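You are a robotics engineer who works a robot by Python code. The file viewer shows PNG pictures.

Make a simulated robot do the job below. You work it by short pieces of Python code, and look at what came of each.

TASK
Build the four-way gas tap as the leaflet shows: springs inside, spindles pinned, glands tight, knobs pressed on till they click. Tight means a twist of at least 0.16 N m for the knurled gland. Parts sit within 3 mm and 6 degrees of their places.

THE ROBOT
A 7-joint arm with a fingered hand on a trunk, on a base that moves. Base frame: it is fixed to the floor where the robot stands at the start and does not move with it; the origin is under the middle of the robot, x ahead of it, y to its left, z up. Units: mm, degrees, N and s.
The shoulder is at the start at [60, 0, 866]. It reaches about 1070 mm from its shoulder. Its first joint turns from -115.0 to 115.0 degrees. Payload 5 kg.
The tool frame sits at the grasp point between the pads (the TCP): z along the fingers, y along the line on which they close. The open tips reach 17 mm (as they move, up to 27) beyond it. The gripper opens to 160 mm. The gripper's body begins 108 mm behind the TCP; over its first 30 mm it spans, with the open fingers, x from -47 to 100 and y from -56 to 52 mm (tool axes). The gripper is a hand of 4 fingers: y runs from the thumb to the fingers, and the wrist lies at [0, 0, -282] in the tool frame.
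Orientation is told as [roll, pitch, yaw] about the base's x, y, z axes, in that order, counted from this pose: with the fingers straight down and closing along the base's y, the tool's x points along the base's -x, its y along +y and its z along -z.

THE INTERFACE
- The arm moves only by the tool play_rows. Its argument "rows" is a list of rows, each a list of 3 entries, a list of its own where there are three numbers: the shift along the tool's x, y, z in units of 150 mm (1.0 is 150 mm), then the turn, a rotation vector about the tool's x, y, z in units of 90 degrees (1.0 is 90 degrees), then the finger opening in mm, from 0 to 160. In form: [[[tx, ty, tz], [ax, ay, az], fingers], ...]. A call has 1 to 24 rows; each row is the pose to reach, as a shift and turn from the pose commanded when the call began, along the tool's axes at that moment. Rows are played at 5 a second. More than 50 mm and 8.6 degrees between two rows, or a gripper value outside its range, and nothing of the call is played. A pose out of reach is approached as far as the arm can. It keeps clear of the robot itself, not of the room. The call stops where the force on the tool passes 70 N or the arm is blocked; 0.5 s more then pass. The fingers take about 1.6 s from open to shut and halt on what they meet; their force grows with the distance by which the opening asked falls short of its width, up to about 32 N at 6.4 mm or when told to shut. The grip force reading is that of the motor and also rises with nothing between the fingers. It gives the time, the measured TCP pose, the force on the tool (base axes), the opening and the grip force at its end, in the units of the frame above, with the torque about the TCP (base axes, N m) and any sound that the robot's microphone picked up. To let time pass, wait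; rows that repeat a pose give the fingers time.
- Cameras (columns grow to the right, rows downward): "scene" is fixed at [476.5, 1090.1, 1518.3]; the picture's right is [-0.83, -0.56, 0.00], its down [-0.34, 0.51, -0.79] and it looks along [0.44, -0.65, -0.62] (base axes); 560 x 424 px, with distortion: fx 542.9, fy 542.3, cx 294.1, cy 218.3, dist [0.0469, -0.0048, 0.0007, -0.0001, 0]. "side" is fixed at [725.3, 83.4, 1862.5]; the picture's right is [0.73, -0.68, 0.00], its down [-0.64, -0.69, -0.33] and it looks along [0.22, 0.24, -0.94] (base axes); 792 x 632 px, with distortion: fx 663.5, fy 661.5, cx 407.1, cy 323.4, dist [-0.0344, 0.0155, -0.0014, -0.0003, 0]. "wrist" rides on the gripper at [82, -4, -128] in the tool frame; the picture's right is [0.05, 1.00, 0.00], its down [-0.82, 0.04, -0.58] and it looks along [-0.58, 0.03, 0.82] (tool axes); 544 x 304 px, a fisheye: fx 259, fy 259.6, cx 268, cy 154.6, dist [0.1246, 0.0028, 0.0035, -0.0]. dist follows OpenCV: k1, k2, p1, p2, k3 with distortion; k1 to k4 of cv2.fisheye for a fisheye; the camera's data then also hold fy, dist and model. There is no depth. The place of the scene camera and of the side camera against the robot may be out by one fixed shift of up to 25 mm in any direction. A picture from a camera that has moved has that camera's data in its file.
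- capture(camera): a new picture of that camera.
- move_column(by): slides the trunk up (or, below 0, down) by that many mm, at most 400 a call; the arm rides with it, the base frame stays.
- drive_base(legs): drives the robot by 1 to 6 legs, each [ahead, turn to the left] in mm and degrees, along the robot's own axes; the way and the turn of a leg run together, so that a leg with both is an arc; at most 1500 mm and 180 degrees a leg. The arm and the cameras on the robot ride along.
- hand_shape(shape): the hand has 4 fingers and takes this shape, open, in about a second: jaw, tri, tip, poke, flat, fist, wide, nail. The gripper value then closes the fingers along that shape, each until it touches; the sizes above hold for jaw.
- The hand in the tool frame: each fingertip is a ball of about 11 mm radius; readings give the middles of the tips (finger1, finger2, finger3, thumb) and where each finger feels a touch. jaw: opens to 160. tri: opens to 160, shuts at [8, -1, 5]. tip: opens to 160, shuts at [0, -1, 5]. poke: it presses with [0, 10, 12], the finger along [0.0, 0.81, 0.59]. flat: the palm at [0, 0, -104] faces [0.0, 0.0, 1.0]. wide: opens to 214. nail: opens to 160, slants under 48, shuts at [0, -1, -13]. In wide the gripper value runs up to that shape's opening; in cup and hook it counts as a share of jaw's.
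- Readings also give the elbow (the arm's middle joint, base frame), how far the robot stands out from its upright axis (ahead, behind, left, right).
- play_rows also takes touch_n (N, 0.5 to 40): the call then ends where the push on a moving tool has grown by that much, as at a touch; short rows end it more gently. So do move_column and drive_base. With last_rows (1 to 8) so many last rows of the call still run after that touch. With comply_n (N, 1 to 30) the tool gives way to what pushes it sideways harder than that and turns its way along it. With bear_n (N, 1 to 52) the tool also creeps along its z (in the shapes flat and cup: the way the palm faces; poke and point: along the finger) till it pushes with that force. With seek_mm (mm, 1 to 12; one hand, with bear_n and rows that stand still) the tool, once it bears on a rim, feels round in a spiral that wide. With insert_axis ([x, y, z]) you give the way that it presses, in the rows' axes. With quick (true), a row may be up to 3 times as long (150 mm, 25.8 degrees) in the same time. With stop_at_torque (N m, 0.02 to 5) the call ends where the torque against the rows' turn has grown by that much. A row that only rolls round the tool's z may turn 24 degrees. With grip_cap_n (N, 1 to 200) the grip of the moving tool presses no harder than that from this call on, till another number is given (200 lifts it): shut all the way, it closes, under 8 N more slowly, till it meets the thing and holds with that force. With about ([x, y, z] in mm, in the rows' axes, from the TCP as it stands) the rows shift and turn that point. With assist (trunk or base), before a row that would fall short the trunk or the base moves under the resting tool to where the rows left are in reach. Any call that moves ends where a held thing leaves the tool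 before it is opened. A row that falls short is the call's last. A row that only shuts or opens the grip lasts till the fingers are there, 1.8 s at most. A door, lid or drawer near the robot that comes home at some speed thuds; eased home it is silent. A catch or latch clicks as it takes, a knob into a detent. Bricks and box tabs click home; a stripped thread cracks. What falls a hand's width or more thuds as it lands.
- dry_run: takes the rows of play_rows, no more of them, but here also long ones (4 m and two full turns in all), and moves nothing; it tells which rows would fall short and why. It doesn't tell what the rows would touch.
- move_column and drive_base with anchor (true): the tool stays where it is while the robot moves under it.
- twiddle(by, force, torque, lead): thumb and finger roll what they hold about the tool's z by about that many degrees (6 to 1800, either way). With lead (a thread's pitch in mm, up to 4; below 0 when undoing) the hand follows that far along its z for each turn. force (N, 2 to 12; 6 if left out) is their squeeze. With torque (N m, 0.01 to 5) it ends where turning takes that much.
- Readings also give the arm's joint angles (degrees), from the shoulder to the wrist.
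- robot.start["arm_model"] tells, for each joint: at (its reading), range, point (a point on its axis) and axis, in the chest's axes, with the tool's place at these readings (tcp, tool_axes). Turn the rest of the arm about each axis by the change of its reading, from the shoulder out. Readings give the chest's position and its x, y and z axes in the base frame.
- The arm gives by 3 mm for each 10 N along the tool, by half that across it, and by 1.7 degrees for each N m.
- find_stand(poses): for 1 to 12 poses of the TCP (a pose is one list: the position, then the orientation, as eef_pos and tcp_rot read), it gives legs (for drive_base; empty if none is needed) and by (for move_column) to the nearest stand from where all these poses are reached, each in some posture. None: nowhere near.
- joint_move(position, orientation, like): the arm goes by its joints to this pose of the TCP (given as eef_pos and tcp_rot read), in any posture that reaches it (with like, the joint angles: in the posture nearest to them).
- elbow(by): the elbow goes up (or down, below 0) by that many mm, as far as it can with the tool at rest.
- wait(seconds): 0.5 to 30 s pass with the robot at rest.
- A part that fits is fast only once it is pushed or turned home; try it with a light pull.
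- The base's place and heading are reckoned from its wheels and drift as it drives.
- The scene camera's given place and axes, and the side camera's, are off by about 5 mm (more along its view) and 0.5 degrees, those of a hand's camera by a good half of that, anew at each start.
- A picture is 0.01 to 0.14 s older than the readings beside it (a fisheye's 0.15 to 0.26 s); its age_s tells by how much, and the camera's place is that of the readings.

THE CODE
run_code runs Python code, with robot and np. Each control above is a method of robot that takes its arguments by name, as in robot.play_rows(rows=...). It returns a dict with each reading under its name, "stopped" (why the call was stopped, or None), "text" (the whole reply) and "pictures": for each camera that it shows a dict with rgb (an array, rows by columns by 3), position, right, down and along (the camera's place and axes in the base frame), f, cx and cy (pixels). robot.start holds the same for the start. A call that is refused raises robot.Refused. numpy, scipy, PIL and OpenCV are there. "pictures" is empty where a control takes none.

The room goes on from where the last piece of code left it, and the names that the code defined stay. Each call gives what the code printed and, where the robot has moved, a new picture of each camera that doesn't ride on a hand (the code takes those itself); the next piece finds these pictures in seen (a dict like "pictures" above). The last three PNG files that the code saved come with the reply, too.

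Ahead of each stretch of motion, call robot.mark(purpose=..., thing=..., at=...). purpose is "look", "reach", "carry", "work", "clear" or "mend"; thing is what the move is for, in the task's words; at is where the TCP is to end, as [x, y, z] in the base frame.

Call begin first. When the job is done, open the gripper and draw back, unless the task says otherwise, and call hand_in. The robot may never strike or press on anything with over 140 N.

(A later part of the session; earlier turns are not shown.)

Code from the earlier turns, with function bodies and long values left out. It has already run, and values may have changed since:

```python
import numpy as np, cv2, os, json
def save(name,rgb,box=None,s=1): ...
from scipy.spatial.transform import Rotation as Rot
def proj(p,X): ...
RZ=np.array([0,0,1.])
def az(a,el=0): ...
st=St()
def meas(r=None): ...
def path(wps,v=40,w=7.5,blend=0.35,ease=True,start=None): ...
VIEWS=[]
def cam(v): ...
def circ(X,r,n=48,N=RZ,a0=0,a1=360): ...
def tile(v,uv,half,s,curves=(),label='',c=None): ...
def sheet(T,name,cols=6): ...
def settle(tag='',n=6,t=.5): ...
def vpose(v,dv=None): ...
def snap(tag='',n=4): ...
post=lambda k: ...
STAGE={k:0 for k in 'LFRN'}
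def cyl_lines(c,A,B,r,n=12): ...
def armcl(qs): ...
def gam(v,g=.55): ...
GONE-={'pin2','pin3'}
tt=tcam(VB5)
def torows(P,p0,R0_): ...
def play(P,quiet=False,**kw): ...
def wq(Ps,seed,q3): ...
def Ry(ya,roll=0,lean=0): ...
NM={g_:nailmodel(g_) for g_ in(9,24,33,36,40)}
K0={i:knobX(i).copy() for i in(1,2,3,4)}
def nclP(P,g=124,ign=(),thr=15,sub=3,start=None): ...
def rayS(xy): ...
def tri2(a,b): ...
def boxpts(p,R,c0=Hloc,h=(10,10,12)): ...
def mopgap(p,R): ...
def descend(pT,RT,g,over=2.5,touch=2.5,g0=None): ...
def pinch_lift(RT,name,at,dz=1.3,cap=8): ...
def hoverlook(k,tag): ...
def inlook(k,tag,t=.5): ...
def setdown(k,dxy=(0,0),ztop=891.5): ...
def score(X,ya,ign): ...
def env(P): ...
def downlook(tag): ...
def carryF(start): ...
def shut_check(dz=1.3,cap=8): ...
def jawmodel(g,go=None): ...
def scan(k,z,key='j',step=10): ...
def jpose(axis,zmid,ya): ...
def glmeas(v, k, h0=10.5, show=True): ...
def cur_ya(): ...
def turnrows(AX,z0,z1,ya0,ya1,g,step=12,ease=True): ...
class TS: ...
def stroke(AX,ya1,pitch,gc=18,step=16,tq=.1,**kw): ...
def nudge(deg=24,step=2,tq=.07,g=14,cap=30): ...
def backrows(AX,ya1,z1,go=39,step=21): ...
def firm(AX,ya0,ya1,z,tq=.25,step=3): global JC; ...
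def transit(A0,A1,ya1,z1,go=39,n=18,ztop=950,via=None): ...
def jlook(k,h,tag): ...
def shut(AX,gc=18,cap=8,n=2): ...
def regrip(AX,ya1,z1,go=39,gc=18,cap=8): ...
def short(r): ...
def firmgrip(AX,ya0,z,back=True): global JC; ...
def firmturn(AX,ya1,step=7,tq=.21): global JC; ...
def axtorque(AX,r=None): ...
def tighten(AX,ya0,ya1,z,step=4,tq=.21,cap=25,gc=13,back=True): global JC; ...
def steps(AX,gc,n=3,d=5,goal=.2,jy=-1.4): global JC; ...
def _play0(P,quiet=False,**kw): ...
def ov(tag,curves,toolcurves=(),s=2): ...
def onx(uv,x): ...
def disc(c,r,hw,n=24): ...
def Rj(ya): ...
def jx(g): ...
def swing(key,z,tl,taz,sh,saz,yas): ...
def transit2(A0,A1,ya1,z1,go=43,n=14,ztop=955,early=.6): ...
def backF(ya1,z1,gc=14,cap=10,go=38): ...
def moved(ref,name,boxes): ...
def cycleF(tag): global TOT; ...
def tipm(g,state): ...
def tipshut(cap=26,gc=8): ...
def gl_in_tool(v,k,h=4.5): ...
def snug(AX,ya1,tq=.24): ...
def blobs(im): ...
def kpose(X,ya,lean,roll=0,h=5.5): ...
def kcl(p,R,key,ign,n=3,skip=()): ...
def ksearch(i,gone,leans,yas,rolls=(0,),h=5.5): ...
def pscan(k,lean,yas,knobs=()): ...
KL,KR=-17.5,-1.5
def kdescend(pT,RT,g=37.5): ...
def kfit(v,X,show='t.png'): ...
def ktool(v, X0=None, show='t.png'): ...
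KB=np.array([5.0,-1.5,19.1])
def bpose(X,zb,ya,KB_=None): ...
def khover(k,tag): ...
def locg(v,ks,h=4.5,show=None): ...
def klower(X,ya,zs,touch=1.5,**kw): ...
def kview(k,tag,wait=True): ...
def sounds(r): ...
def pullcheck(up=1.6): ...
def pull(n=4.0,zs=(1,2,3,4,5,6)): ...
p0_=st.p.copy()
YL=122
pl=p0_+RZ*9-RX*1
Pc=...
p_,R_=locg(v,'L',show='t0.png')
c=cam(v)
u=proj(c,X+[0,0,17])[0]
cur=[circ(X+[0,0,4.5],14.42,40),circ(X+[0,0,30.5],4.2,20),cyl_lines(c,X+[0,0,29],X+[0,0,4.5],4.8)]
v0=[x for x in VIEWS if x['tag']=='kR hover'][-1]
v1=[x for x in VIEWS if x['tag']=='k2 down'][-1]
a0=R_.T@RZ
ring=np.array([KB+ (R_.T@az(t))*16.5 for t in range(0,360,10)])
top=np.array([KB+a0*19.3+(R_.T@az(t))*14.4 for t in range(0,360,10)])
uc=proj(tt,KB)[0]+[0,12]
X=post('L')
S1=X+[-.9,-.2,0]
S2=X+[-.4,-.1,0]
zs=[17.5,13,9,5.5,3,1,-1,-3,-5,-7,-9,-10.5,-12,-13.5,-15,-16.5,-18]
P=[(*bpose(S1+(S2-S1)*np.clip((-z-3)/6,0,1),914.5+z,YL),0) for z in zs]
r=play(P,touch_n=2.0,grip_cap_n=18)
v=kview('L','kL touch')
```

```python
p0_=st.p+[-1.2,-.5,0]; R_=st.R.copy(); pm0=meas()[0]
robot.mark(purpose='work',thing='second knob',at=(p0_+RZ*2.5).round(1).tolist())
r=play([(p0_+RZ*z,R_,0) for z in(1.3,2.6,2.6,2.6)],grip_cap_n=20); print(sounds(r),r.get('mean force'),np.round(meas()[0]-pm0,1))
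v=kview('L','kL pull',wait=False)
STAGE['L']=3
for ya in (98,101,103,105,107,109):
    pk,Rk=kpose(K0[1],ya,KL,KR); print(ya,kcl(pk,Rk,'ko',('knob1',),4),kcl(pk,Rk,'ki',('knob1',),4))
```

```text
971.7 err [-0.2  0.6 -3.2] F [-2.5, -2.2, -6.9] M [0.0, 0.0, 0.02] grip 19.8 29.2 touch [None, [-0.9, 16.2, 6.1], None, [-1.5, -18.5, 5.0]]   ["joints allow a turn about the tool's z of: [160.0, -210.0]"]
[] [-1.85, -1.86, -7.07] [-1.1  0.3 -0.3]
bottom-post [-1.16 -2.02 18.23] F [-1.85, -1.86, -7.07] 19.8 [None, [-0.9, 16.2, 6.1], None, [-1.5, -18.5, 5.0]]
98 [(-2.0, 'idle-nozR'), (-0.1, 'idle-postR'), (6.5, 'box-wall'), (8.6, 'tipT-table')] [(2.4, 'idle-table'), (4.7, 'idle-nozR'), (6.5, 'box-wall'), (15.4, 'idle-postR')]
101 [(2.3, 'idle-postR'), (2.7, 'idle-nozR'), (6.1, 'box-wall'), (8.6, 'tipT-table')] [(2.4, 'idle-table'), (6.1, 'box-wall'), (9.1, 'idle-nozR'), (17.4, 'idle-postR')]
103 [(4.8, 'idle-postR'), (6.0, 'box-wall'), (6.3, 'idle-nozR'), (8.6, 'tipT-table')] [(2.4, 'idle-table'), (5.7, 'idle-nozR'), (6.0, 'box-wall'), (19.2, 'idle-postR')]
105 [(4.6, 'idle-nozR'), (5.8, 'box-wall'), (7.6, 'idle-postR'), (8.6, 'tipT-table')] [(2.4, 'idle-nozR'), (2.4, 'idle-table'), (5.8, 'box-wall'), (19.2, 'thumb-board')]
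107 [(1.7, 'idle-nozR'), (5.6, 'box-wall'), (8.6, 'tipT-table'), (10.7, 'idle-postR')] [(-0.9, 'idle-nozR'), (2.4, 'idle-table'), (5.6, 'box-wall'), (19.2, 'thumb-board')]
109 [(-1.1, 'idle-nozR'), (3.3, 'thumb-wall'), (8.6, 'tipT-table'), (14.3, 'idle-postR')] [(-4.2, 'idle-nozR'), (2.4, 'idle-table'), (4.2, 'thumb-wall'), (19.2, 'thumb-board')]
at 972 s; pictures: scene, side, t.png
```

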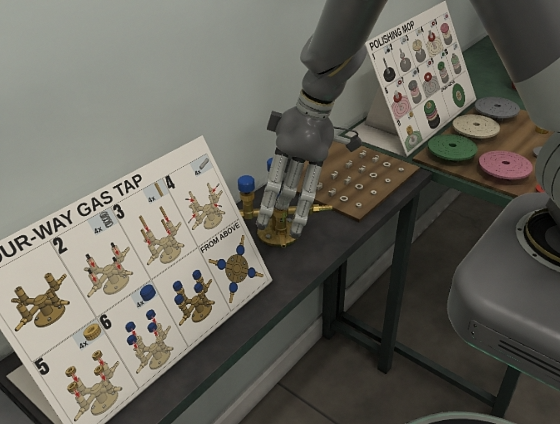

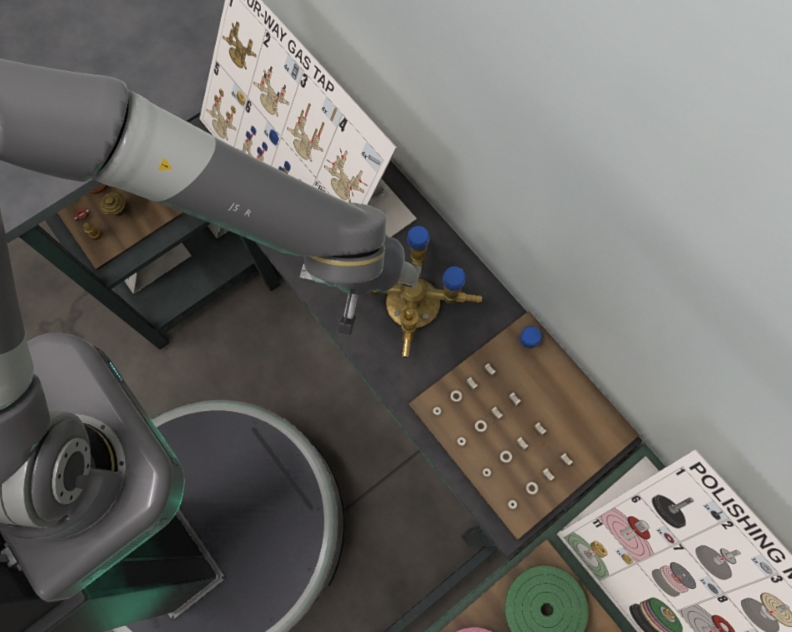

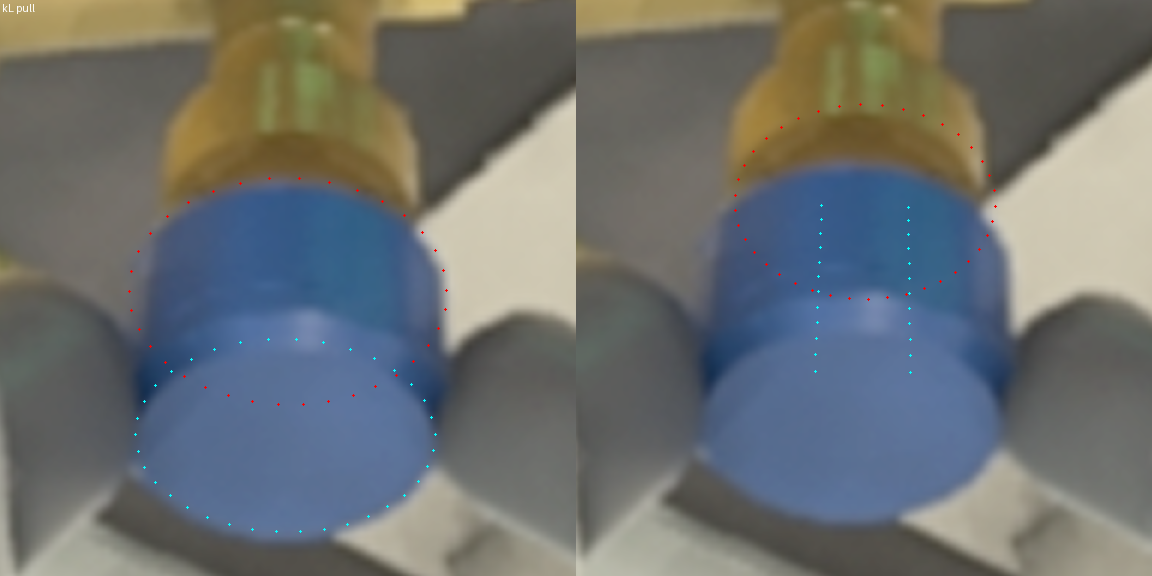

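```python
def scan(P,key,ign=('knob1',)):
    out=[]
    for p,R in P:
        nm,C,r_=NM[key]; E=env(p+C@R.T); b=min((float((dd-r_).min()),nm[(dd-r_).argmin()]+'-'+k) for k,dd in E.items() if k in('postR','nozR','hub','postN','nozN'))
        out.append((round(b[0],1),str(b[1])))
    return out
for ya in(102,103.5,105):
    pk,Rk=kpose(K0[1],ya,KL,KR); print('ya',ya)
    for off in(0,-8,-16,-24):
        hs=(1,10,20,30,45,60,80,100,120)
        print(off,'ko',[x[0] for x in scan([(pk+RZ*h+az(ya)*off,Rk) for h in hs],'ko')],'ki',[x[0] for x in scan([(pk+RZ*h+az(ya)*off,Rk) for h in hs],'ki')])
nm,C,r_=NM['ko']; print(np.c_[C,r_][nm=='idle'].round(1))
```

```text
6.2, 7.4, 11.6, 8.0, 5.5, 5.3, 9.7] ki [11.4, 14.1, 12.9, 10.2, 12.7, 20.7, 22.0, 19.3, 19.4]
-24 ko [9.9, 12.0, 10.0, 11.1, 18.5, 15.9, 13.3, 13.2, 16.3] ki [16.0, 18.1, 16.5, 14.0, 16.3, 24.3, 29.5, 27.3, 27.3]
ya 103.5
0 ko [5.0, 0.6, -0.8, 0.4, 0.4, -4.7, -6.8, -7.4, 2.2] ki [5.2, 8.5, 8.6, 5.6, 8.3, 9.2, 7.5, 4.8, 4.9]
-8 ko [6.2, 6.0, 3.1, 4.5, 7.1, 2.3, -0.2, -0.4, 5.6] ki [7.0, 9.1, 12.0, 9.2, 11.8, 16.5, 15.3, 12.6, 12.7]
-16 ko [5.8, 9.2, 8.7, 9.7, 13.1, 9.7, 7.2, 7.0, 11.1] ki [9.3, 11.8, 13.7, 12.8, 15.1, 22.5, 23.1, 20.5, 20.5]
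-24 ko [7.4, 9.4, 12.7, 13.8, 19.9, 17.4, 14.8, 14.7, 17.7] ki [14.4, 15.9, 16.9, 16.4, 18.5, 26.1, 30.5, 28.4, 28.4]
ya 105
0 ko [5.1, 3.2, 2.6, 3.1, 3.1, -2.0, -4.4, -4.7, 3.2] ki [2.8, 6.1, 9.9, 8.1, 10.5, 10.8, 9.2, 6.5, 6.6]
-8 ko [3.9, 8.6, 6.2, 7.4, 8.8, 4.5, 2.0, 1.8, 7.1] ki [4.5, 6.5, 9.7, 12.0, 14.3, 18.0, 16.8, 14.1, 14.2]
-16 ko [3.3, 6.8, 11.3, 12.3, 14.8, 11.7, 9.1, 9.0, 12.7] ki [7.3, 9.5, 11.2, 14.7, 17.5, 24.4, 24.3, 21.8, 21.9]
-24 ko [4.8, 6.8, 11.1, 16.5, 21.5, 19.1, 16.5, 16.4, 19.2] ki [13.0, 13.7, 14.6, 17.7, 20.7, 28.0, 31.7, 29.6, 29.7]
[[ -30.   125.   -15.    11. ]
 [ -30.   121.5  -20.2   11.4]
 [ -30.   118.   -25.5   11.8]
 [ -30.   114.5  -30.8   12.1]
 [ -30.   111.   -36.    12.5]
 [ -30.   111.   -36.    12.5]
 [ -30.   104.6  -43.8   12.9]
 [ -30.    98.3  -51.5   13.2]
 [ -30.    91.9  -59.2   13.6]
 [ -30.    85.6  -67.    14. ]
 [ -30.    85.6  -67.    14. ]
 [ -30.    75.4  -75.2   13.8]
 [ -30.    65.3  -83.5   13.5]
 [ -30.    55.2  -91.8   13.2]
 [ -30.    45.  -100.    13. ]
 [ -40.3  122.   -36.     0. ]
 [ -40.3  121.2  -31.8    0. ]
 [ -40.3  118.8  -28.2    0. ]
 [ -40.3  115.2  -25.8    0. ]
 [ -40.3  111.   -25.     0. ]
 [ -40.3  106.8  -25.8    0. ]
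 [ -40.3  103.2  -28.2    0. ]
 [ -40.3  100.8  -31.8    0. ]
 [ -40.3  100.   -36.     0. ]
 [ -40.3  100.8  -40.2    0. ]
 [ -40.3  103.2  -43.8    0. ]
 [ -40.3  106.8  -46.2    0. ]
 [ -40.3  111.   -47.     0. ]
 [ -40.3  115.2  -46.2    0. ]
 [ -40.3  118.8  -43.8    0. ]
 [ -40.3  121.2  -40.2    0. ]
 [ -30.   122.   -36.     0. ]
 [ -30.   121.2  -31.8    0. ]
 [ -30.   118.8  -28.2    0. ]
 [ -30.   115.2  -25.8    0. ]
 [ -30.   111.   -25.     0. ]
 [ -30.   106.8  -25.8    0. ]
 [ -30.   103.2  -28.2    0. ]
 [ -30.   100.8  -31.8    0. ]
 [ -30.   100.   -36.     0. ]
 [ -30.   100.8  -40.2    0. ]
 [ -30.   103.2  -43.8    0. ]
 [ -30.   106.8  -46.2    0. ]
 [ -30.   111.   -47.     0. ]
 [ -30.   115.2  -46.2    0. ]
 [ -30.   118.8  -43.8    0. ]
 [ -30.   121.2  -40.2    0. ]
 [ -19.7  122.   -36.     0. ]
 [ -19.7  121.2  -31.8    0. ]
 [ -19.7  118.8  -28.2    0. ]
 [ -19.7  115.2  -25.8    0. ]
 [ -19.7  111.   -25.     0. ]
 [ -19.7  106.8  -25.8    0. ]
 [ -19.7  103.2  -28.2    0. ]
 [ -19.7  100.8  -31.8    0. ]
 [ -19.7  100.   -36.     0. ]
 [ -19.7  100.8  -40.2    0. ]
 [ -19.7  103.2  -43.8    0. ]
 [ -19.7  106.8  -46.2    0. ]
 [ -19.7  111.   -47.     0. ]
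 [ -19.7  115.2  -46.2    0. ]
 [ -19.7  118.8  -43.8    0. ]
 [ -19.7  121.2  -40.2    0. ]
 [ -41.    97.2  -67.     0. ]
 [ -41.    96.3  -62.6    0. ]
 [ -41.    93.8  -58.8    0. ]
 [ -41.    90.   -56.3    0. ]
 [ -41.    85.6  -55.4    0. ]
 [ -41.    81.2  -56.3    0. ]
 [ -41.    77.4  -58.8    0. ]
 [ -41.    74.9  -62.6    0. ]
 [ -41.    74.   -67.     0. ]
 [ -41.    74.9  -71.4    0. ]
 [ -41.    77.4  -75.2    0. ]
 [ -41.    81.2  -77.7    0. ]
 [ -41.    85.6  -78.6    0. ]
 [ -41.    90.   -77.7    0. ]
 [ -41.    93.8  -75.2    0. ]
 [ -41.    96.3  -71.4    0. ]
 [ -30.    97.2  -67.     0. ]
 [ -30.    96.3  -62.6    0. ]
 [ -30.    93.8  -58.8    0. ]
 [ -30.    90.   -56.3    0. ]
 [ -30.    85.6  -55.4    0. ]
 [ -30.    81.2  -56.3    0. ]
 [ -30.    77.4  -58.8    0. ]
 [ -30.    74.9  -62.6    0. ]
 [ -30.    74.   -67.     0. ]
 [ -30.    74.9  -71.4    0. ]
 [ -30.    77.4  -75.2    0. ]
 [ -30.    81.2  -77.7    0. ]
 [ -30.    85.6  -78.6    0. ]
 [ -30.    90.   -77.7    0. ]
 [ -30.    93.8  -75.2    0. ]
 [ -30.    96.3  -71.4    0. ]
 [ -19.    97.2  -67.     0. ]
 [ -19.    96.3  -62.6    0. ]
 [ -19.    93.8  -58.8    0. ]
 [ -19.    90.   -56.3    0. ]
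 [ -19.    85.6  -55.4    0. ]
 [ -19.    81.2  -56.3    0. ]
 [ -19.    77.4  -58.8    0. ]
 [ -19.    74.9  -62.6    0. ]
 [ -19.    74.   -67.     0. ]
 [ -19.    74.9  -71.4    0. ]
 [ -19.    77.4  -75.2    0. ]
 [ -19.    81.2  -77.7    0. ]
 [ -19.    85.6  -78.6    0. ]
 [ -19.    90.   -77.7    0. ]
 [ -19.    93.8  -75.2    0. ]
 [ -19.    96.3  -71.4    0. ]
 [  30.   125.   -15.    11. ]
 [  30.   121.5  -20.2   11.4]
 [  30.   118.   -25.5   11.8]
 [  30.   114.5  -30.8   12.1]
 [  30.   111.   -36.    12.5]
 [  30.   111.   -36.    12.5]
 [  30.   104.6  -43.8   12.9]
 [  30.    98.3  -51.5   13.2]
 [  30.    91.9  -59.2   13.6]
 [  30.    85.6  -67.    14. ]
 [  30.    85.6  -67.    14. ]
 [  30.    75.4  -75.2   13.8]
 [  30.    65.3  -83.5   13.5]
 [  30.    55.2  -91.8   13.2]
 [  30.    45.  -100.    13. ]
 [  19.7  122.   -36.     0. ]
 [  19.7  121.2  -31.8    0. ]
 [  19.7  118.8  -28.2    0. ]
 [  19.7  115.2  -25.8    0. ]
 [  19.7  111.   -25.     0. ]
 [  19.7  106.8  -25.8    0. ]
 [  19.7  103.2  -28.2    0. ]
 [  19.7  100.8  -31.8    0. ]
 [  19.7  100.   -36.     0. ]
 [  19.7  100.8  -40.2    0. ]
 [  19.7  103.2  -43.8    0. ]
 [  19.7  106.8  -46.2    0. ]
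 [  19.7  111.   -47.     0. ]
 [  19.7  115.2  -46.2    0. ]
 [  19.7  118.8  -43.8    0. ]
 [  19.7  121.2  -40.2    0. ]
 [  30.   122.   -36.     0. ]
 [  30.   121.2  -31.8    0. ]
 [  30.   118.8  -28.2    0. ]
 [  30.   115.2  -25.8    0. ]
 [  30.   111.   -25.     0. ]
 [  30.   106.8  -25.8    0. ]
 [  30.   103.2  -28.2    0. ]
 [  30.   100.8  -31.8    0. ]
 [  30.   100.   -36.     0. ]
 [  30.   100.8  -40.2    0. ]
 [  30.   103.2  -43.8    0. ]
 [  30.   106.8  -46.2    0. ]
 [  30.   111.   -47.     0. ]
 [  30.   115.2  -46.2    0. ]
 [  30.   118.8  -43.8    0. ]
 [  30.   121.2  -40.2    0. ]
 [  40.3  122.   -36.     0. ]
 [  40.3  121.2  -31.8    0. ]
 [  40.3  118.8  -28.2    0. ]
 [  40.3  115.2  -25.8    0. ]
 [  40.3  111.   -25.     0. ]
 [  40.3  106.8  -25.8    0. ]
 [  40.3  103.2  -28.2    0. ]
 [  40.3  100.8  -31.8    0. ]
 [  40.3  100.   -36.     0. ]
 [  40.3  100.8  -40.2    0. ]
 [  40.3  103.2  -43.8    0. ]
 [  40.3  106.8  -46.2    0. ]
 [  40.3  111.   -47.     0. ]
 [  40.3  115.2  -46.2    0. ]
 [  40.3  118.8  -43.8    0. ]
 [  40.3  121.2  -40.2    0. ]
 [  19.    97.2  -67.     0. ]
 [  19.    96.3  -62.6    0. ]
 [  19.    93.8  -58.8    0. ]
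 [  19.    90.   -56.3    0. ]
 [  19.    85.6  -55.4    0. ]
 [  19.    81.2  -56.3    0. ]
 [  19.    77.4  -58.8    0. ]
 [  19.    74.9  -62.6    0. ]
 [  19.    74.   -67.     0. ]
 [  19.    74.9  -71.4    0. ]
 [  19.    77.4  -75.2    0. ]
 [  19.    81.2  -77.7    0. ]
 [  19.    85.6  -78.6    0. ]
 [  19.    90.   -77.7    0. ]
 [  19.    93.8  -75.2    0. ]
 [  19.    96.3  -71.4    0. ]
 [  30.    97.2  -67.     0. ]
 [  30.    96.3  -62.6    0. ]
 [  30.    93.8  -58.8    0. ]
 [  30.    90.   -56.3    0. ]
 [  30.    85.6  -55.4    0. ]
 [  30.    81.2  -56.3    0. ]
 [  30.    77.4  -58.8    0. ]
 [  30.    74.9  -62.6    0. ]
 [  30.    74.   -67.     0. ]
 [  30.    74.9  -71.4    0. ]
 [  30.    77.4  -75.2    0. ]
 [  30.    81.2  -77.7    0. ]
 [  30.    85.6  -78.6    0. ]
 [  30.    90.   -77.7    0. ]
 [  30.    93.8  -75.2    0. ]
 [  30.    96.3  -71.4    0. ]
 [  41.    97.2  -67.     0. ]
 [  41.    96.3  -62.6    0. ]
 [  41.    93.8  -58.8    0. ]
 [  41.    90.   -56.3    0. ]
 [  41.    85.6  -55.4    0. ]
 [  41.    81.2  -56.3    0. ]
 [  41.    77.4  -58.8    0. ]
 [  41.    74.9  -62.6    0. ]
 [  41.    74.   -67.     0. ]
 [  41.    74.9  -71.4    0. ]
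 [  41.    77.4  -75.2    0. ]
 [  41.    81.2  -77.7    0. ]
 [  41.    85.6  -78.6    0. ]
 [  41.    90.   -77.7    0. ]
 [  41.    93.8  -75.2    0. ]
 [  41.    96.3  -71.4    0. ]]
at 972 s; pictures: none, as the robot has not moved
```

```python
YK=104.5
pk,Rk=kpose(K0[1],YK,KL,KR); e_=az(YK); ph=pk+RZ*30-e_*17
pr=p0_-RZ*.3+[-.5,-.5,0]; Rr=st.R.copy()
Pp=path([(pr+RZ*52,Rr,39),(np.r_[ph[0]-30,ph[1]+25,972],Ry(108,KR,KL),37.5),(pk+RZ*90-e_*36+[-4,0,0],Rk,37.5),(ph,Rk,37.5)],v=36,w=7,start=(pr,Rr,39))
print(len(Pp)); nclP(Pp[1:],'to',thr=20,start=Pp[0]); nclP(Pp[1:],'ko',thr=20,start=Pp[0])
t_=robot.dry_run(rows=torows(Pp,st.p,st.R))['text']; print(t_); assert 'every row' in t_
robot.mark(purpose='clear',thing='knob on spindle L',at=(pr+RZ*50).round(1).tolist())
r=play([(pr,Rr,0),(pr,Rr,39)],grip_cap_n=200)
v=snap('k2 released',6); save('t0.png',v['rgb'],s=2); print(r['fingertips'])
for ya in range(120,170,6):
    p,R=bpose(post('N'),884+15,ya)
    print('N',ya,[ (key,kcl(p,R,key,('postN','knob1'),2)) for key in('ko','ki')])
```

```text
14
ncl: [('box-wall', (1.8, 10)), ('tipF-postL', (12.0, 0)), ('idle-nozR', (12.1, 12)), ('tipF-knob1', (13.4, 12)), ('idle-postR', (17.0, 12))]
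ncl: [('box-wall', (1.8, 10)), ('tipF-postL', (11.9, 0)), ('idle-nozR', (12.1, 12)), ('tipF-knob1', (13.4, 12)), ('idle-postR', (17.0, 12))]
every row is in reach
fingertips at the last pose, as now bent (base frame): [[1055.0, 234.0, 826.0], [1101.0, 172.0, 833.0], [1110.0, 249.0, 846.0], [1113.0, 124.0, 833.0]]
   973.2 err [ 0.8  1.4 -0.2] F [0.4, 0.1, -0.7] M [-0.01, -0.05, 0.02] grip 0.0 38.5 touch None   ["joints allow a turn about the tool's z of: [160.0, -210.0]"]
[[29.9, 114.1, -6.0], [0.0, 28.8, 6.3], [-30.9, 113.0, -5.9], [0.5, -31.6, 4.1]]
N 120 [('ko', [(30.3, 'fing-postL'), (44.6, 'tipT-postR')]), ('ki', [(3.6, 'idle-postL'), (45.7, 'thumb-postR')])]
N 126 [('ko', [(35.1, 'fing-postL'), (40.8, 'thumb-postR')]), ('ki', [(12.6, 'idle-postL'), (41.5, 'thumb-postR')])]
N 132 [('ko', [(36.3, 'thumb-postR'), (39.9, 'fing-postL')]), ('ki', [(21.8, 'idle-postL'), (37.2, 'thumb-postR')])]
N 138 [('ko', [(31.8, 'thumb-postR'), (44.0, 'tipF-postL')]), ('ki', [(31.0, 'idle-postL'), (33.0, 'thumb-postR')])]
N 144 [('ko', [(27.7, 'thumb-postR'), (47.0, 'tipF-postL')]), ('ki', [(29.4, 'thumb-postR'), (40.0, 'idle-postL')])]
N 150 [('ko', [(24.4, 'thumb-postR'), (50.2, 'tipF-postL')]), ('ki', [(26.3, 'thumb-postR'), (48.9, 'idle-postL')])]
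N 156 [('ko', [(21.6, 'thumb-postR'), (53.3, 'tipF-postL')]), ('ki', [(23.8, 'thumb-postR'), (53.3, 'tipF-postL')])]
N 162 [('ko', [(19.2, 'thumb-postR'), (56.5, 'tipF-postL')]), ('ki', [(21.0, 'thumb-postR'), (56.1, 'tipF-postL')])]
N 168 [('ko', [(16.6, 'thumb-postR'), (57.0, 'tipT-hub')]), ('ki', [(18.5, 'thumb-postR'), (57.5, 'tipT-hub')])]
at 973 s; pictures: scene, side, t0.png
```

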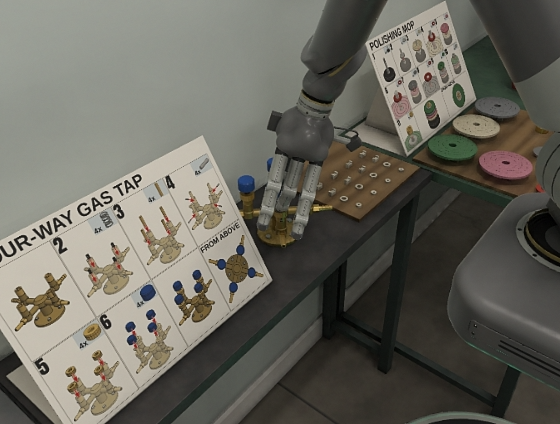

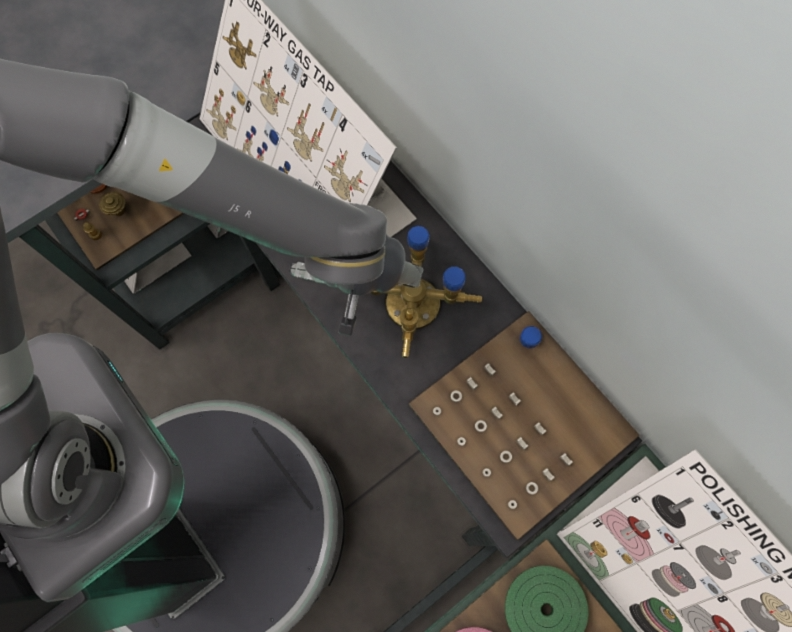

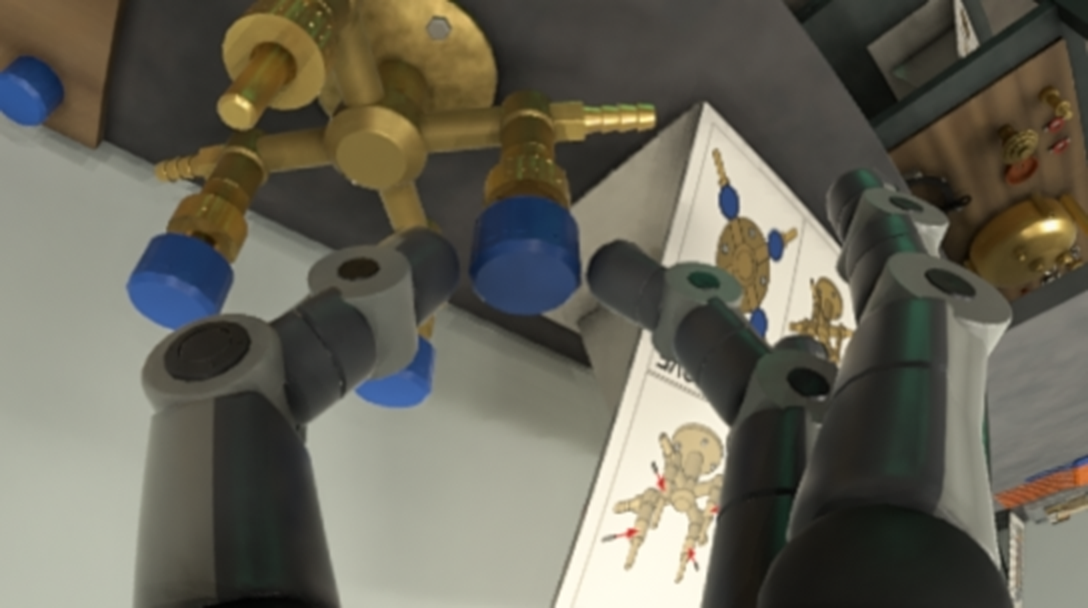

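```python
def mincl(p,R,key,ign=('knob1','board','table')):
    nm,C,r_=NM[key]; E=env(p+C@R.T)
    return sorted((round(float((dd-r_).min()),1),str(nm[(dd-r_).argmin()])+'-'+k) for k,dd in E.items() if not k.startswith(ign))[:3]
for YK in (103,104.5):
  pk,Rk=kpose(K0[1],YK,KL,KR)
  for dirn in (85,95):
    e_=az(dirn); print('ya',YK,'dir',dirn)
    for h,off in((1,0),(8,0),(12,-1),(16,-2.5),(20.5,-7),(25,-12),(30,-17),(45,-24),(60,-30),(90,-36)):
        print('  ',h,off,mincl(pk+RZ*h+e_*off,Rk,'ko'))
```

```text
ya 103 dir 85
   1 0 [(4.4, 'idle-postR'), (5.9, 'idle-nozR'), (9.0, 'box-wall')]
   8 0 [(0.3, 'idle-postR'), (2.5, 'idle-nozR'), (9.0, 'box-wall')]
   12 -1 [(0.5, 'idle-postR'), (1.2, 'idle-nozR'), (9.0, 'box-wall')]
   16 -2.5 [(0.6, 'idle-nozR'), (2.0, 'idle-postR'), (9.0, 'box-wall')]
   20.5 -7 [(3.1, 'idle-nozR'), (6.4, 'idle-postR'), (9.0, 'box-wall')]
   25 -12 [(7.3, 'idle-nozR'), (9.0, 'box-wall'), (11.3, 'idle-postR')]
   30 -17 [(9.0, 'box-wall'), (12.4, 'idle-nozR'), (16.3, 'idle-postR')]
   45 -24 [(9.1, 'box-wall'), (20.6, 'idle-postR'), (24.3, 'idle-nozR')]
   60 -30 [(9.1, 'box-wall'), (24.1, 'idle-postR'), (37.6, 'idle-nozR')]
   90 -36 [(9.1, 'box-wall'), (27.4, 'idle-postR'), (63.8, 'idle-nozR')]
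ya 103 dir 95
   1 0 [(4.4, 'idle-postR'), (5.9, 'idle-nozR'), (9.0, 'box-wall')]
   8 0 [(0.3, 'idle-postR'), (2.5, 'idle-nozR'), (9.0, 'box-wall')]
   12 -1 [(0.4, 'idle-postR'), (1.1, 'idle-nozR'), (8.8, 'box-wall')]
   16 -2.5 [(0.3, 'idle-nozR'), (1.8, 'idle-postR'), (8.5, 'box-wall')]
   20.5 -7 [(2.2, 'idle-nozR'), (6.1, 'idle-postR'), (7.8, 'box-wall')]
   25 -12 [(6.0, 'idle-nozR'), (6.9, 'box-wall'), (10.9, 'idle-postR')]
   30 -17 [(6.1, 'box-wall'), (11.0, 'idle-nozR'), (15.8, 'idle-postR')]
   45 -24 [(4.9, 'box-wall'), (20.1, 'idle-postR'), (22.2, 'idle-nozR')]
   60 -30 [(3.9, 'box-wall'), (23.5, 'idle-postR'), (34.9, 'idle-nozR')]
   90 -36 [(2.9, 'box-wall'), (26.7, 'idle-postR'), (61.4, 'idle-nozR')]
ya 104.5 dir 85
   1 0 [(5.9, 'idle-nozR'), (6.3, 'idle-postR'), (8.8, 'box-wall')]
   8 0 [(2.8, 'idle-postR'), (5.6, 'idle-nozR'), (8.8, 'box-wall')]
   12 -1 [(3.1, 'idle-postR'), (4.2, 'idle-nozR'), (8.8, 'box-wall')]
   16 -2.5 [(3.9, 'idle-nozR'), (4.5, 'idle-postR'), (8.8, 'box-wall')]
   20.5 -7 [(6.4, 'idle-nozR'), (8.8, 'box-wall'), (8.9, 'idle-postR')]
   25 -12 [(8.9, 'box-wall'), (10.4, 'idle-nozR'), (13.7, 'idle-postR')]
   30 -17 [(8.9, 'box-wall'), (15.4, 'idle-nozR'), (18.6, 'idle-postR')]
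   45 -24 [(8.9, 'box-wall'), (22.7, 'idle-postR'), (26.8, 'idle-nozR')]
   60 -30 [(8.9, 'box-wall'), (26.4, 'idle-postR'), (40.0, 'idle-nozR')]
   90 -36 [(9.0, 'box-wall'), (29.6, 'idle-postR'), (65.7, 'idle-nozR')]
ya 104.5 dir 95
   1 0 [(5.9, 'idle-nozR'), (6.3, 'idle-postR'), (8.8, 'box-wall')]
   8 0 [(2.8, 'idle-postR'), (5.6, 'idle-nozR'), (8.8, 'box-wall')]
   12 -1 [(3.0, 'idle-postR'), (4.1, 'idle-nozR'), (8.6, 'box-wall')]
   16 -2.5 [(3.6, 'idle-nozR'), (4.4, 'idle-postR'), (8.4, 'box-wall')]
   20.5 -7 [(5.5, 'idle-nozR'), (7.6, 'box-wall'), (8.5, 'idle-postR')]
   25 -12 [(6.8, 'box-wall'), (9.1, 'idle-nozR'), (13.2, 'idle-postR')]
   30 -17 [(5.9, 'box-wall'), (13.8, 'idle-nozR'), (17.9, 'idle-postR')]
   45 -24 [(4.7, 'box-wall'), (22.0, 'idle-postR'), (25.0, 'idle-nozR')]
   60 -30 [(3.7, 'box-wall'), (25.5, 'idle-postR'), (37.2, 'idle-nozR')]
   90 -36 [(2.7, 'box-wall'), (28.6, 'idle-postR'), (63.1, 'idle-nozR')]
at 973 s; pictures: none, as the robot has not moved
```

```python
YK=105.2
pk,Rk=kpose(K0[1],YK,KL,KR); e_=az(85); ph=pk+RZ*30-e_*17
Pp=path([(pr+RZ*52,Rr,39),(np.r_[ph[0]-34,ph[1]+25,972],Ry(108,KR,KL),37.5),(pk+RZ*90-e_*32+[-5,0,0],Rk,37.5),(ph,Rk,37.5)],v=36,w=7,start=(pr,Rr,39))
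nclP(Pp[1:],'ko',thr=20,start=Pp[0])
robot.mark(purpose='reach',thing='last knob on the board',at=pk.round(1).tolist())
r=play(Pp)
v=settle('k1 hover',8); save('w.png',v['rgb'],s=2)
p_,R_=vpose(v); print('true-cmd',np.round(p_-st.p,2),np.round(np.degrees(Rot.from_matrix(R_@st.R.T).as_rotvec()),2))
Xk=kfit(v,K0[1]); print(st.r['fingertips'])
```

```text
ncl: [('box-wall', (8.8, 12)), ('tipF-postL', (11.7, 0)), ('tipF-knob1', (13.4, 12)), ('idle-nozR', (14.7, 12)), ('idle-postR', (18.2, 9))]
   976.5 err [ 0.4  2.4 -1. ] F [-0.5, 0.6, -0.7] M [-0.01, 0.03, -0.03] grip 0.1 38.9 touch None   ["joints allow a turn about the tool's z of: [150.0, -190.0]"]
true-cmd [ 0.62  2.85 -0.63] [ 0.22 -0.21 -0.14]
knob [-0.31 -0.44 16.63 -0.49 17.22] 74 pinch point in tool [ 5.11 10.97 34.57]
[[30.0, 125.3, -15.5], [-0.4, 29.9, 5.5], [-29.4, 125.1, -15.6], [0.5, -31.6, 4.1]]
at 977 s; pictures: scene, side, w.png, t.png
```

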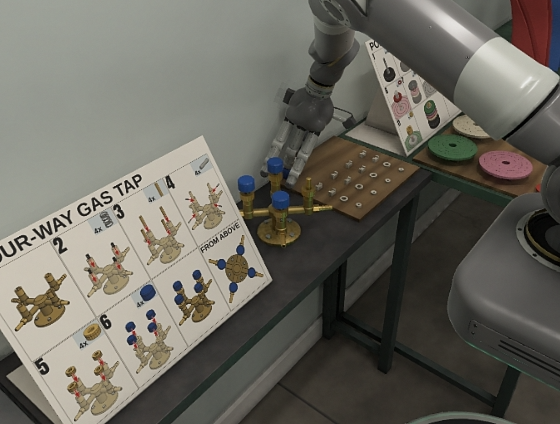

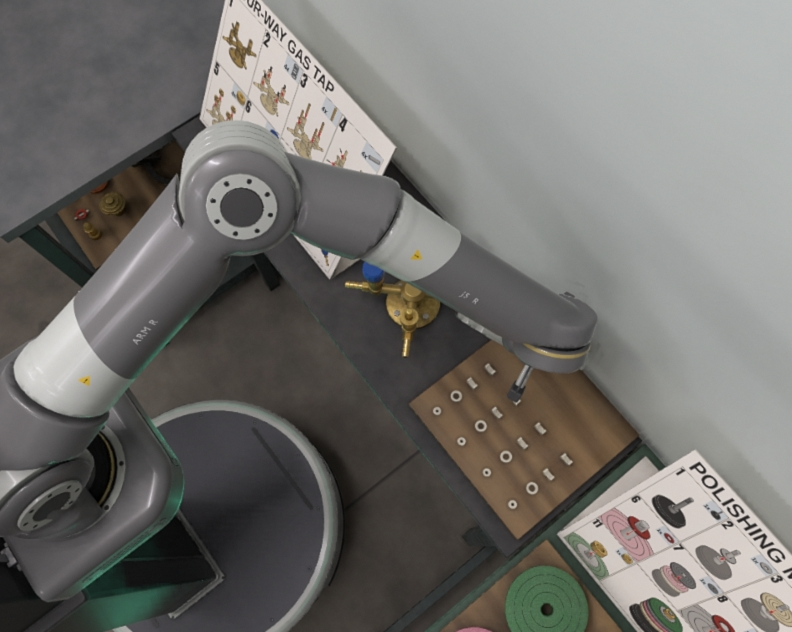

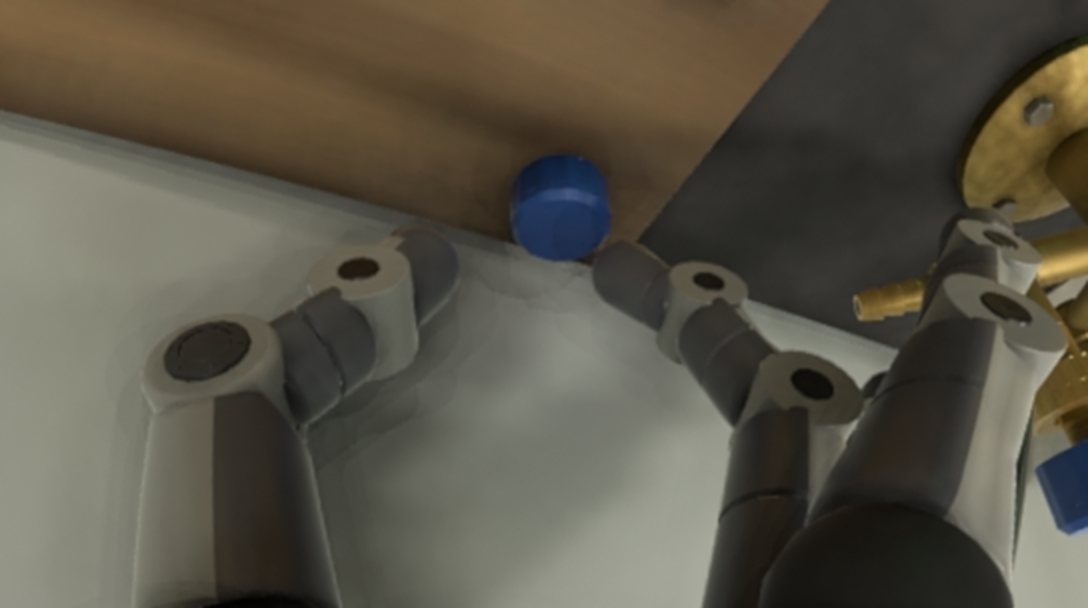

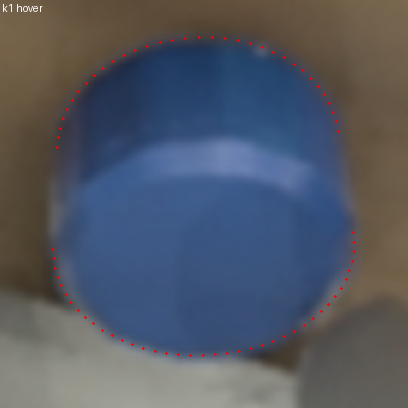

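```python
st.p=st.p+[.6,2.5,-.7]
K0[1]=Xk
pk,Rk=kpose(Xk,YK,KL,KR)
P=[(pk+RZ*h+e_*off,Rk,37.5) for h,off in((26,-10.5),(22,-6.5),(17.5,-2.8),(13,-.9),(8.5,-.2),(4.2,0),(0,0))]
r=play(P,touch_n=2.5)
print(np.round(meas()[0]-pk,1),r['fingertips'])
v=snap('k1 down',6); save('w.png',v['rgb'],s=2)
p_,R_=vpose(v); print('pinch pt in tool',np.round(R_.T@(Xk-RZ*5.5-p_),2))
```

```text
[resync] [ 1.33 -0.88  1.9 ]
   979.2 err [0. 0. 0.] F [-1.0, -0.9, 1.0] M [-0.06, 0.02, -0.01] grip 0.1 38.9 touch [None, None, None, [8.3, -34.5, 17.7]] stopped in row 7: the force on the tool changed by as much as was asked; the commanded pose now lies on the row's line, as far along as the tool got  ["joints allow a turn about the tool's z of: [150.0, -190.0]"]
[ 1.3 -0.9  1.9] [[30.0, 125.3, -15.5], [-0.4, 29.9, 5.5], [-29.4, 125.1, -15.6], [0.5, -31.6, 4.1]]
pinch pt in tool [ 1.55 -0.89  7.61]
at 979 s; pictures: scene, side, w.png
```

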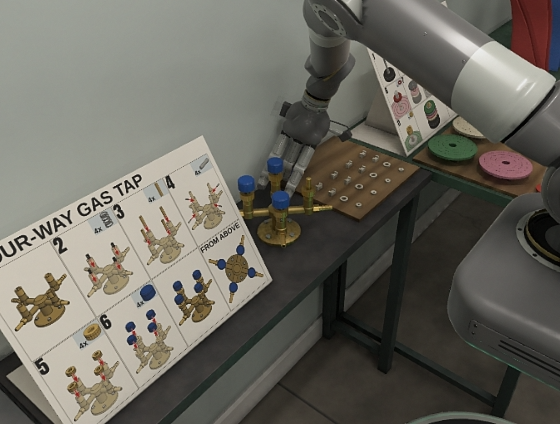

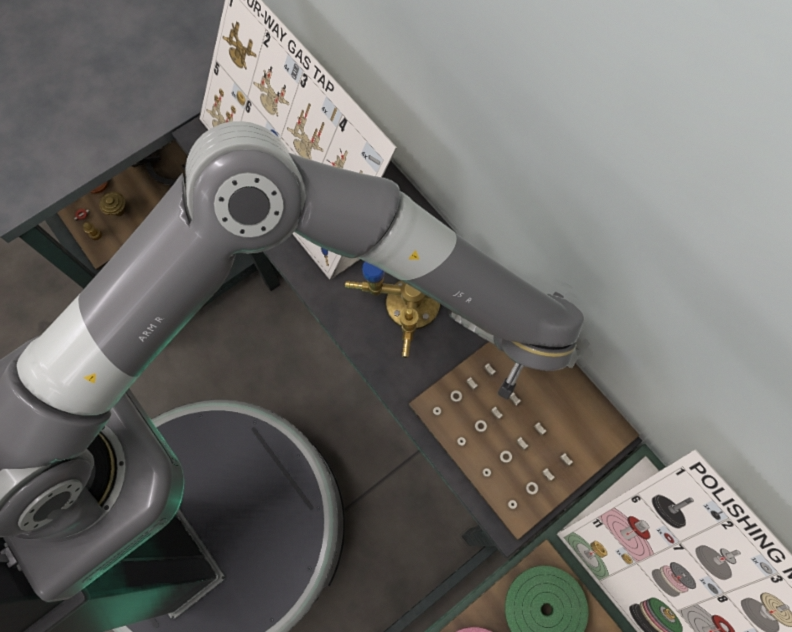

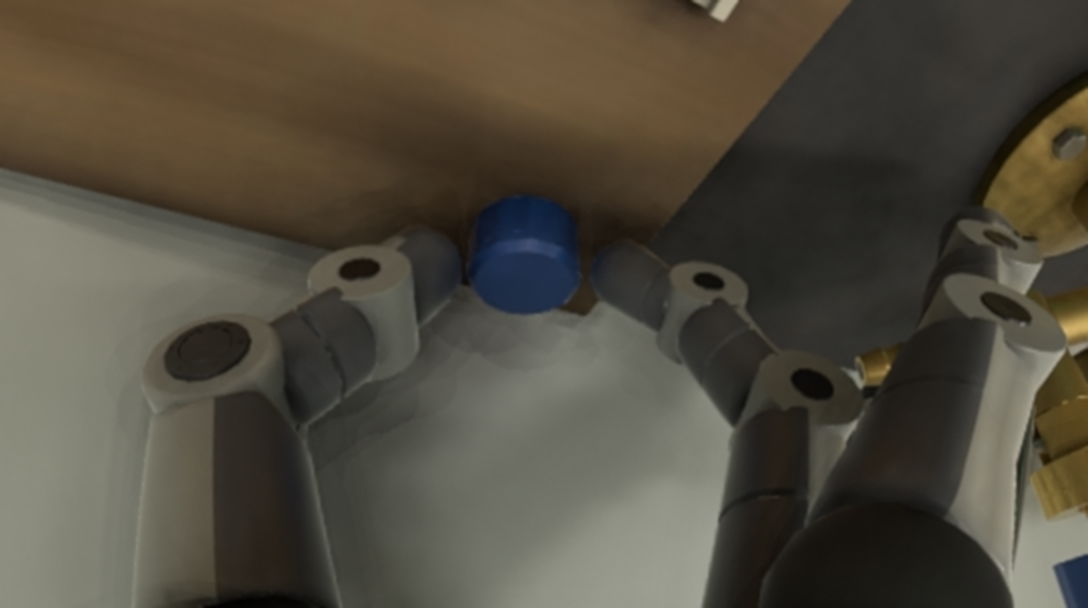

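```python
p0_=st.p.copy(); R_=st.R.copy()
YN=138
pH,RG=bpose(post('N'),914.5+22,YN)
GONE.add('knob1')
Pl=[(p0_+RZ*3+[0,0,0],R_,0),(p0_+RZ*10-e_*3,R_,0)]
pl=Pl[-1][0]
Pc=path([(p0_+RZ*52-e_*30+[-3,0,0],R_,0),(np.array([1040,150,950]),Ry(114,KR,KL),0),(pH+[18,-35,14],RG,0),(pH,RG,0)],v=32,w=7,blend=.35,start=(pl,R_,0))
nclP(Pl+Pc,g='ki',thr=22); nclP(Pl+Pc,g='ko',thr=22); print(len(Pc))
print([mincl(p,R,'ki')[0] for p,R,g in (Pl+Pc)[:8]]); print([mincl(p,R,'ko')[0] for p,R,g in (Pl+Pc)[:8]])
print(min(min(float(x[0]) for k,x in env((p+R@KB)[None]).items() if k.startswith('post'))-16.5 for p,R,g in Pc[:-3]))
t_=robot.dry_run(rows=torows(Pl+Pc,st.p,st.R))['text']; print(t_); assert 'every row' in t_
qq=wq(Pc,st.r['joint angles'],st.r['joint angles'][2]); print(qq[[0,-1]].round(),armcl(qq))
```

```text
ncl: [('idle-nozR', (4.0, 0)), ('idle-table', (5.3, 0)), ('tipT-board', (5.9, 0)), ('box-wall', (8.0, 0)), ('idle-postR', (14.1, 5))]
ncl: [('idle-postR', (4.2, 5)), ('tipT-board', (5.8, 0)), ('idle-nozR', (6.2, 0)), ('box-wall', (8.0, 0)), ('tipT-table', (11.5, 0))]
12
[(4.6, 'idle-nozR'), (6.2, 'idle-nozR'), (7.9, 'idle-nozR'), (12.5, 'box-wall'), (25.4, 'idle-postR'), (14.1, 'idle-postR'), (24.5, 'idle-postR'), (32.4, 'idle-postR')]
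[(5.6, 'idle-postR'), (6.7, 'idle-nozR'), (9.0, 'box-wall'), (12.5, 'box-wall'), (10.3, 'idle-postR'), (8.7, 'idle-postR'), (31.8, 'idle-postR'), (46.9, 'idle-postN')]
45.420588032802826
every row is in reach
fingertips at the last pose, as now bent (base frame): [[839.0, 362.0, 964.0], [933.0, 326.0, 951.0], [877.0, 405.0, 982.0], [979.0, 285.0, 952.0]]
[[  -7.   59.  -45.   90.  -92.  -60.   17.]
 [ -21.   26.  -45.  119. -115.  -58.   -3.]] {}
at 979 s; pictures: scene, side
```

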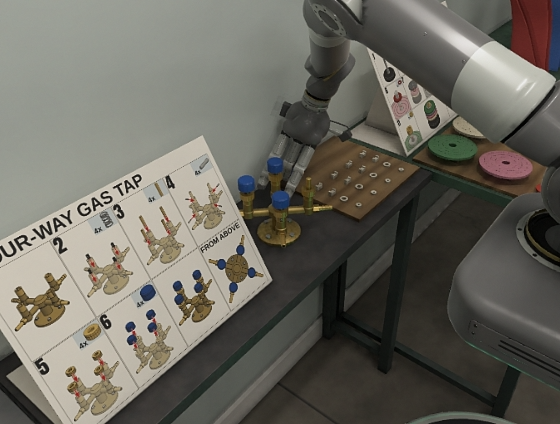

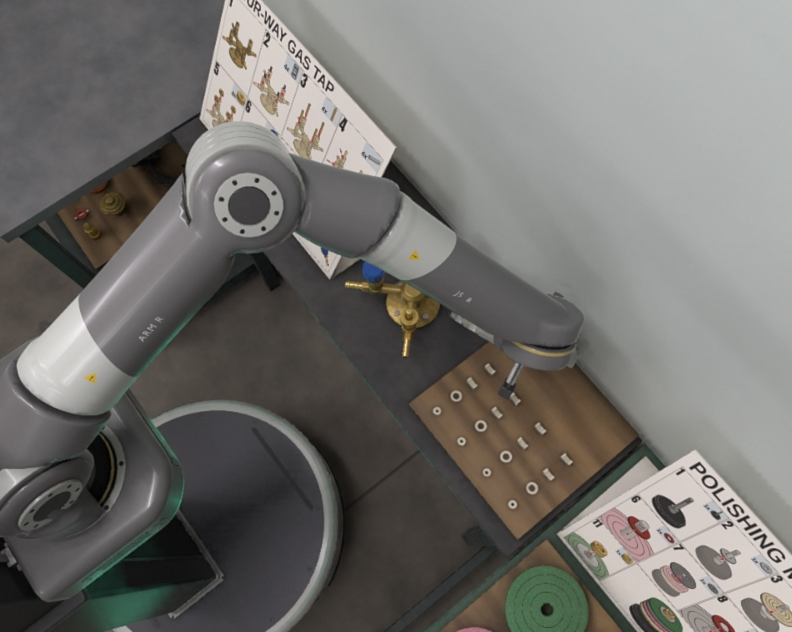

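```python
Pc=path([(p0_+RZ*52-e_*32+[-3,0,0],R_,0),(np.array([1045,128,955]),Ry(114,KR,KL),0),(pH+[18,-35,14],RG,0),(pH,RG,0)],v=32,w=7,blend=.35,start=(pl,R_,0))
nclP(Pc[1:],g='ko',thr=22,start=Pc[0])
r=play([(p0_-RZ*.8,R_,37.5),(p0_-RZ*.8,R_,0),(p0_-RZ*.8,R_,0)],grip_cap_n=9); print(r['fingertips'])
assert 27<r['grip_width']<34
robot.mark(purpose='carry',thing='last knob',at=[958,305,925])
r=play(Pl+Pc)
v=khover('N','kN hover')
p_,R_=locg(v,'N'); print('true-cmd',p_-st.p,np.degrees(Rot.from_matrix(R_@st.R.T).as_rotvec()))
print('knob bottom - post',np.round(p_+R_@KB-post('N'),2))
c=cam(v); X=post('N'); u=proj(c,X+[0,0,17])[0]
cur=[circ(X+[0,0,4.5],14.42,40),circ(X+[0,0,30.5],4.2,20),cyl_lines(c,X+[0,0,29],X+[0,0,4.5],4.8)]
v0=[x for x in VIEWS if x['tag']=='kR hover'][-1]; v1=[x for x in VIEWS if x['tag']=='kL hover'][-1]
a0=R_.T@RZ; ring=np.array([KB+ (R_.T@az(t))*16.5 for t in range(0,360,10)]); top=np.array([KB+a0*19.3+(R_.T@az(t))*14.4 for t in range(0,360,10)])
uc=proj(tt,KB)[0]+[0,12]
sheet([tile(v,u,34,8,cur,'N')]+[tile(gam(x,.7),uc,34,8,[ring,top],x['tag'],c=tt) for x in(v,v0,v1)],'t.png',2)
```

```text
ncl: [('box-wall', (9.9, 0)), ('idle-postR', (15.2, 2)), ('idle-nozR', (16.9, 0))]
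   980.9 err [-0.3  0.4  1.4] F [0.6, -1.6, 2.5] M [-0.14, -0.04, -0.01] grip 9.4 29.2 touch [None, [0.3, 15.8, 5.9], None, [2.4, -21.1, 9.3]]   ["joints allow a turn about the tool's z of: [150.0, -190.0]"]
[[29.2, 106.0, -0.7], [0.0, 23.8, 6.1], [-29.6, 106.2, -1.9], [0.0, -27.4, 4.1]]
   984.4 err [-1.   1.3  0.3] F [0.9, 0.6, -0.2] M [0.02, 0.03, 0.0] grip 3.8 28.8 touch [None, [0.0, 17.3, 6.7], None, [-0.2, -16.9, 5.8]]   ["joints allow a turn about the tool's z of: [180.0, -170.0]"]
knob top in tool [-0.78  0.1   1.08] tilt [-2.4 -0. ] px [262.65 141.02] [262.82 118.22] 60
true-cmd [-0.92  0.73  0.84] [ 0.16 -0.04  0.32] bottom-post [-1.16  2.21 53.05] axis [-0.03 -0.03  1.  ] 4.1
dv [-1.07 -0.53 -0.79 -0.01  0.02 -0.  ] res [ 0.02 -0.05] [(np.float64(14.41), 43)]
true-cmd [-1.98  0.2   0.05] [ 0.15 -0.02  0.32]
knob bottom - post [-1.98  0.26 52.58]
at 985 s; pictures: scene, side, t0.png, w.png, t.png
```

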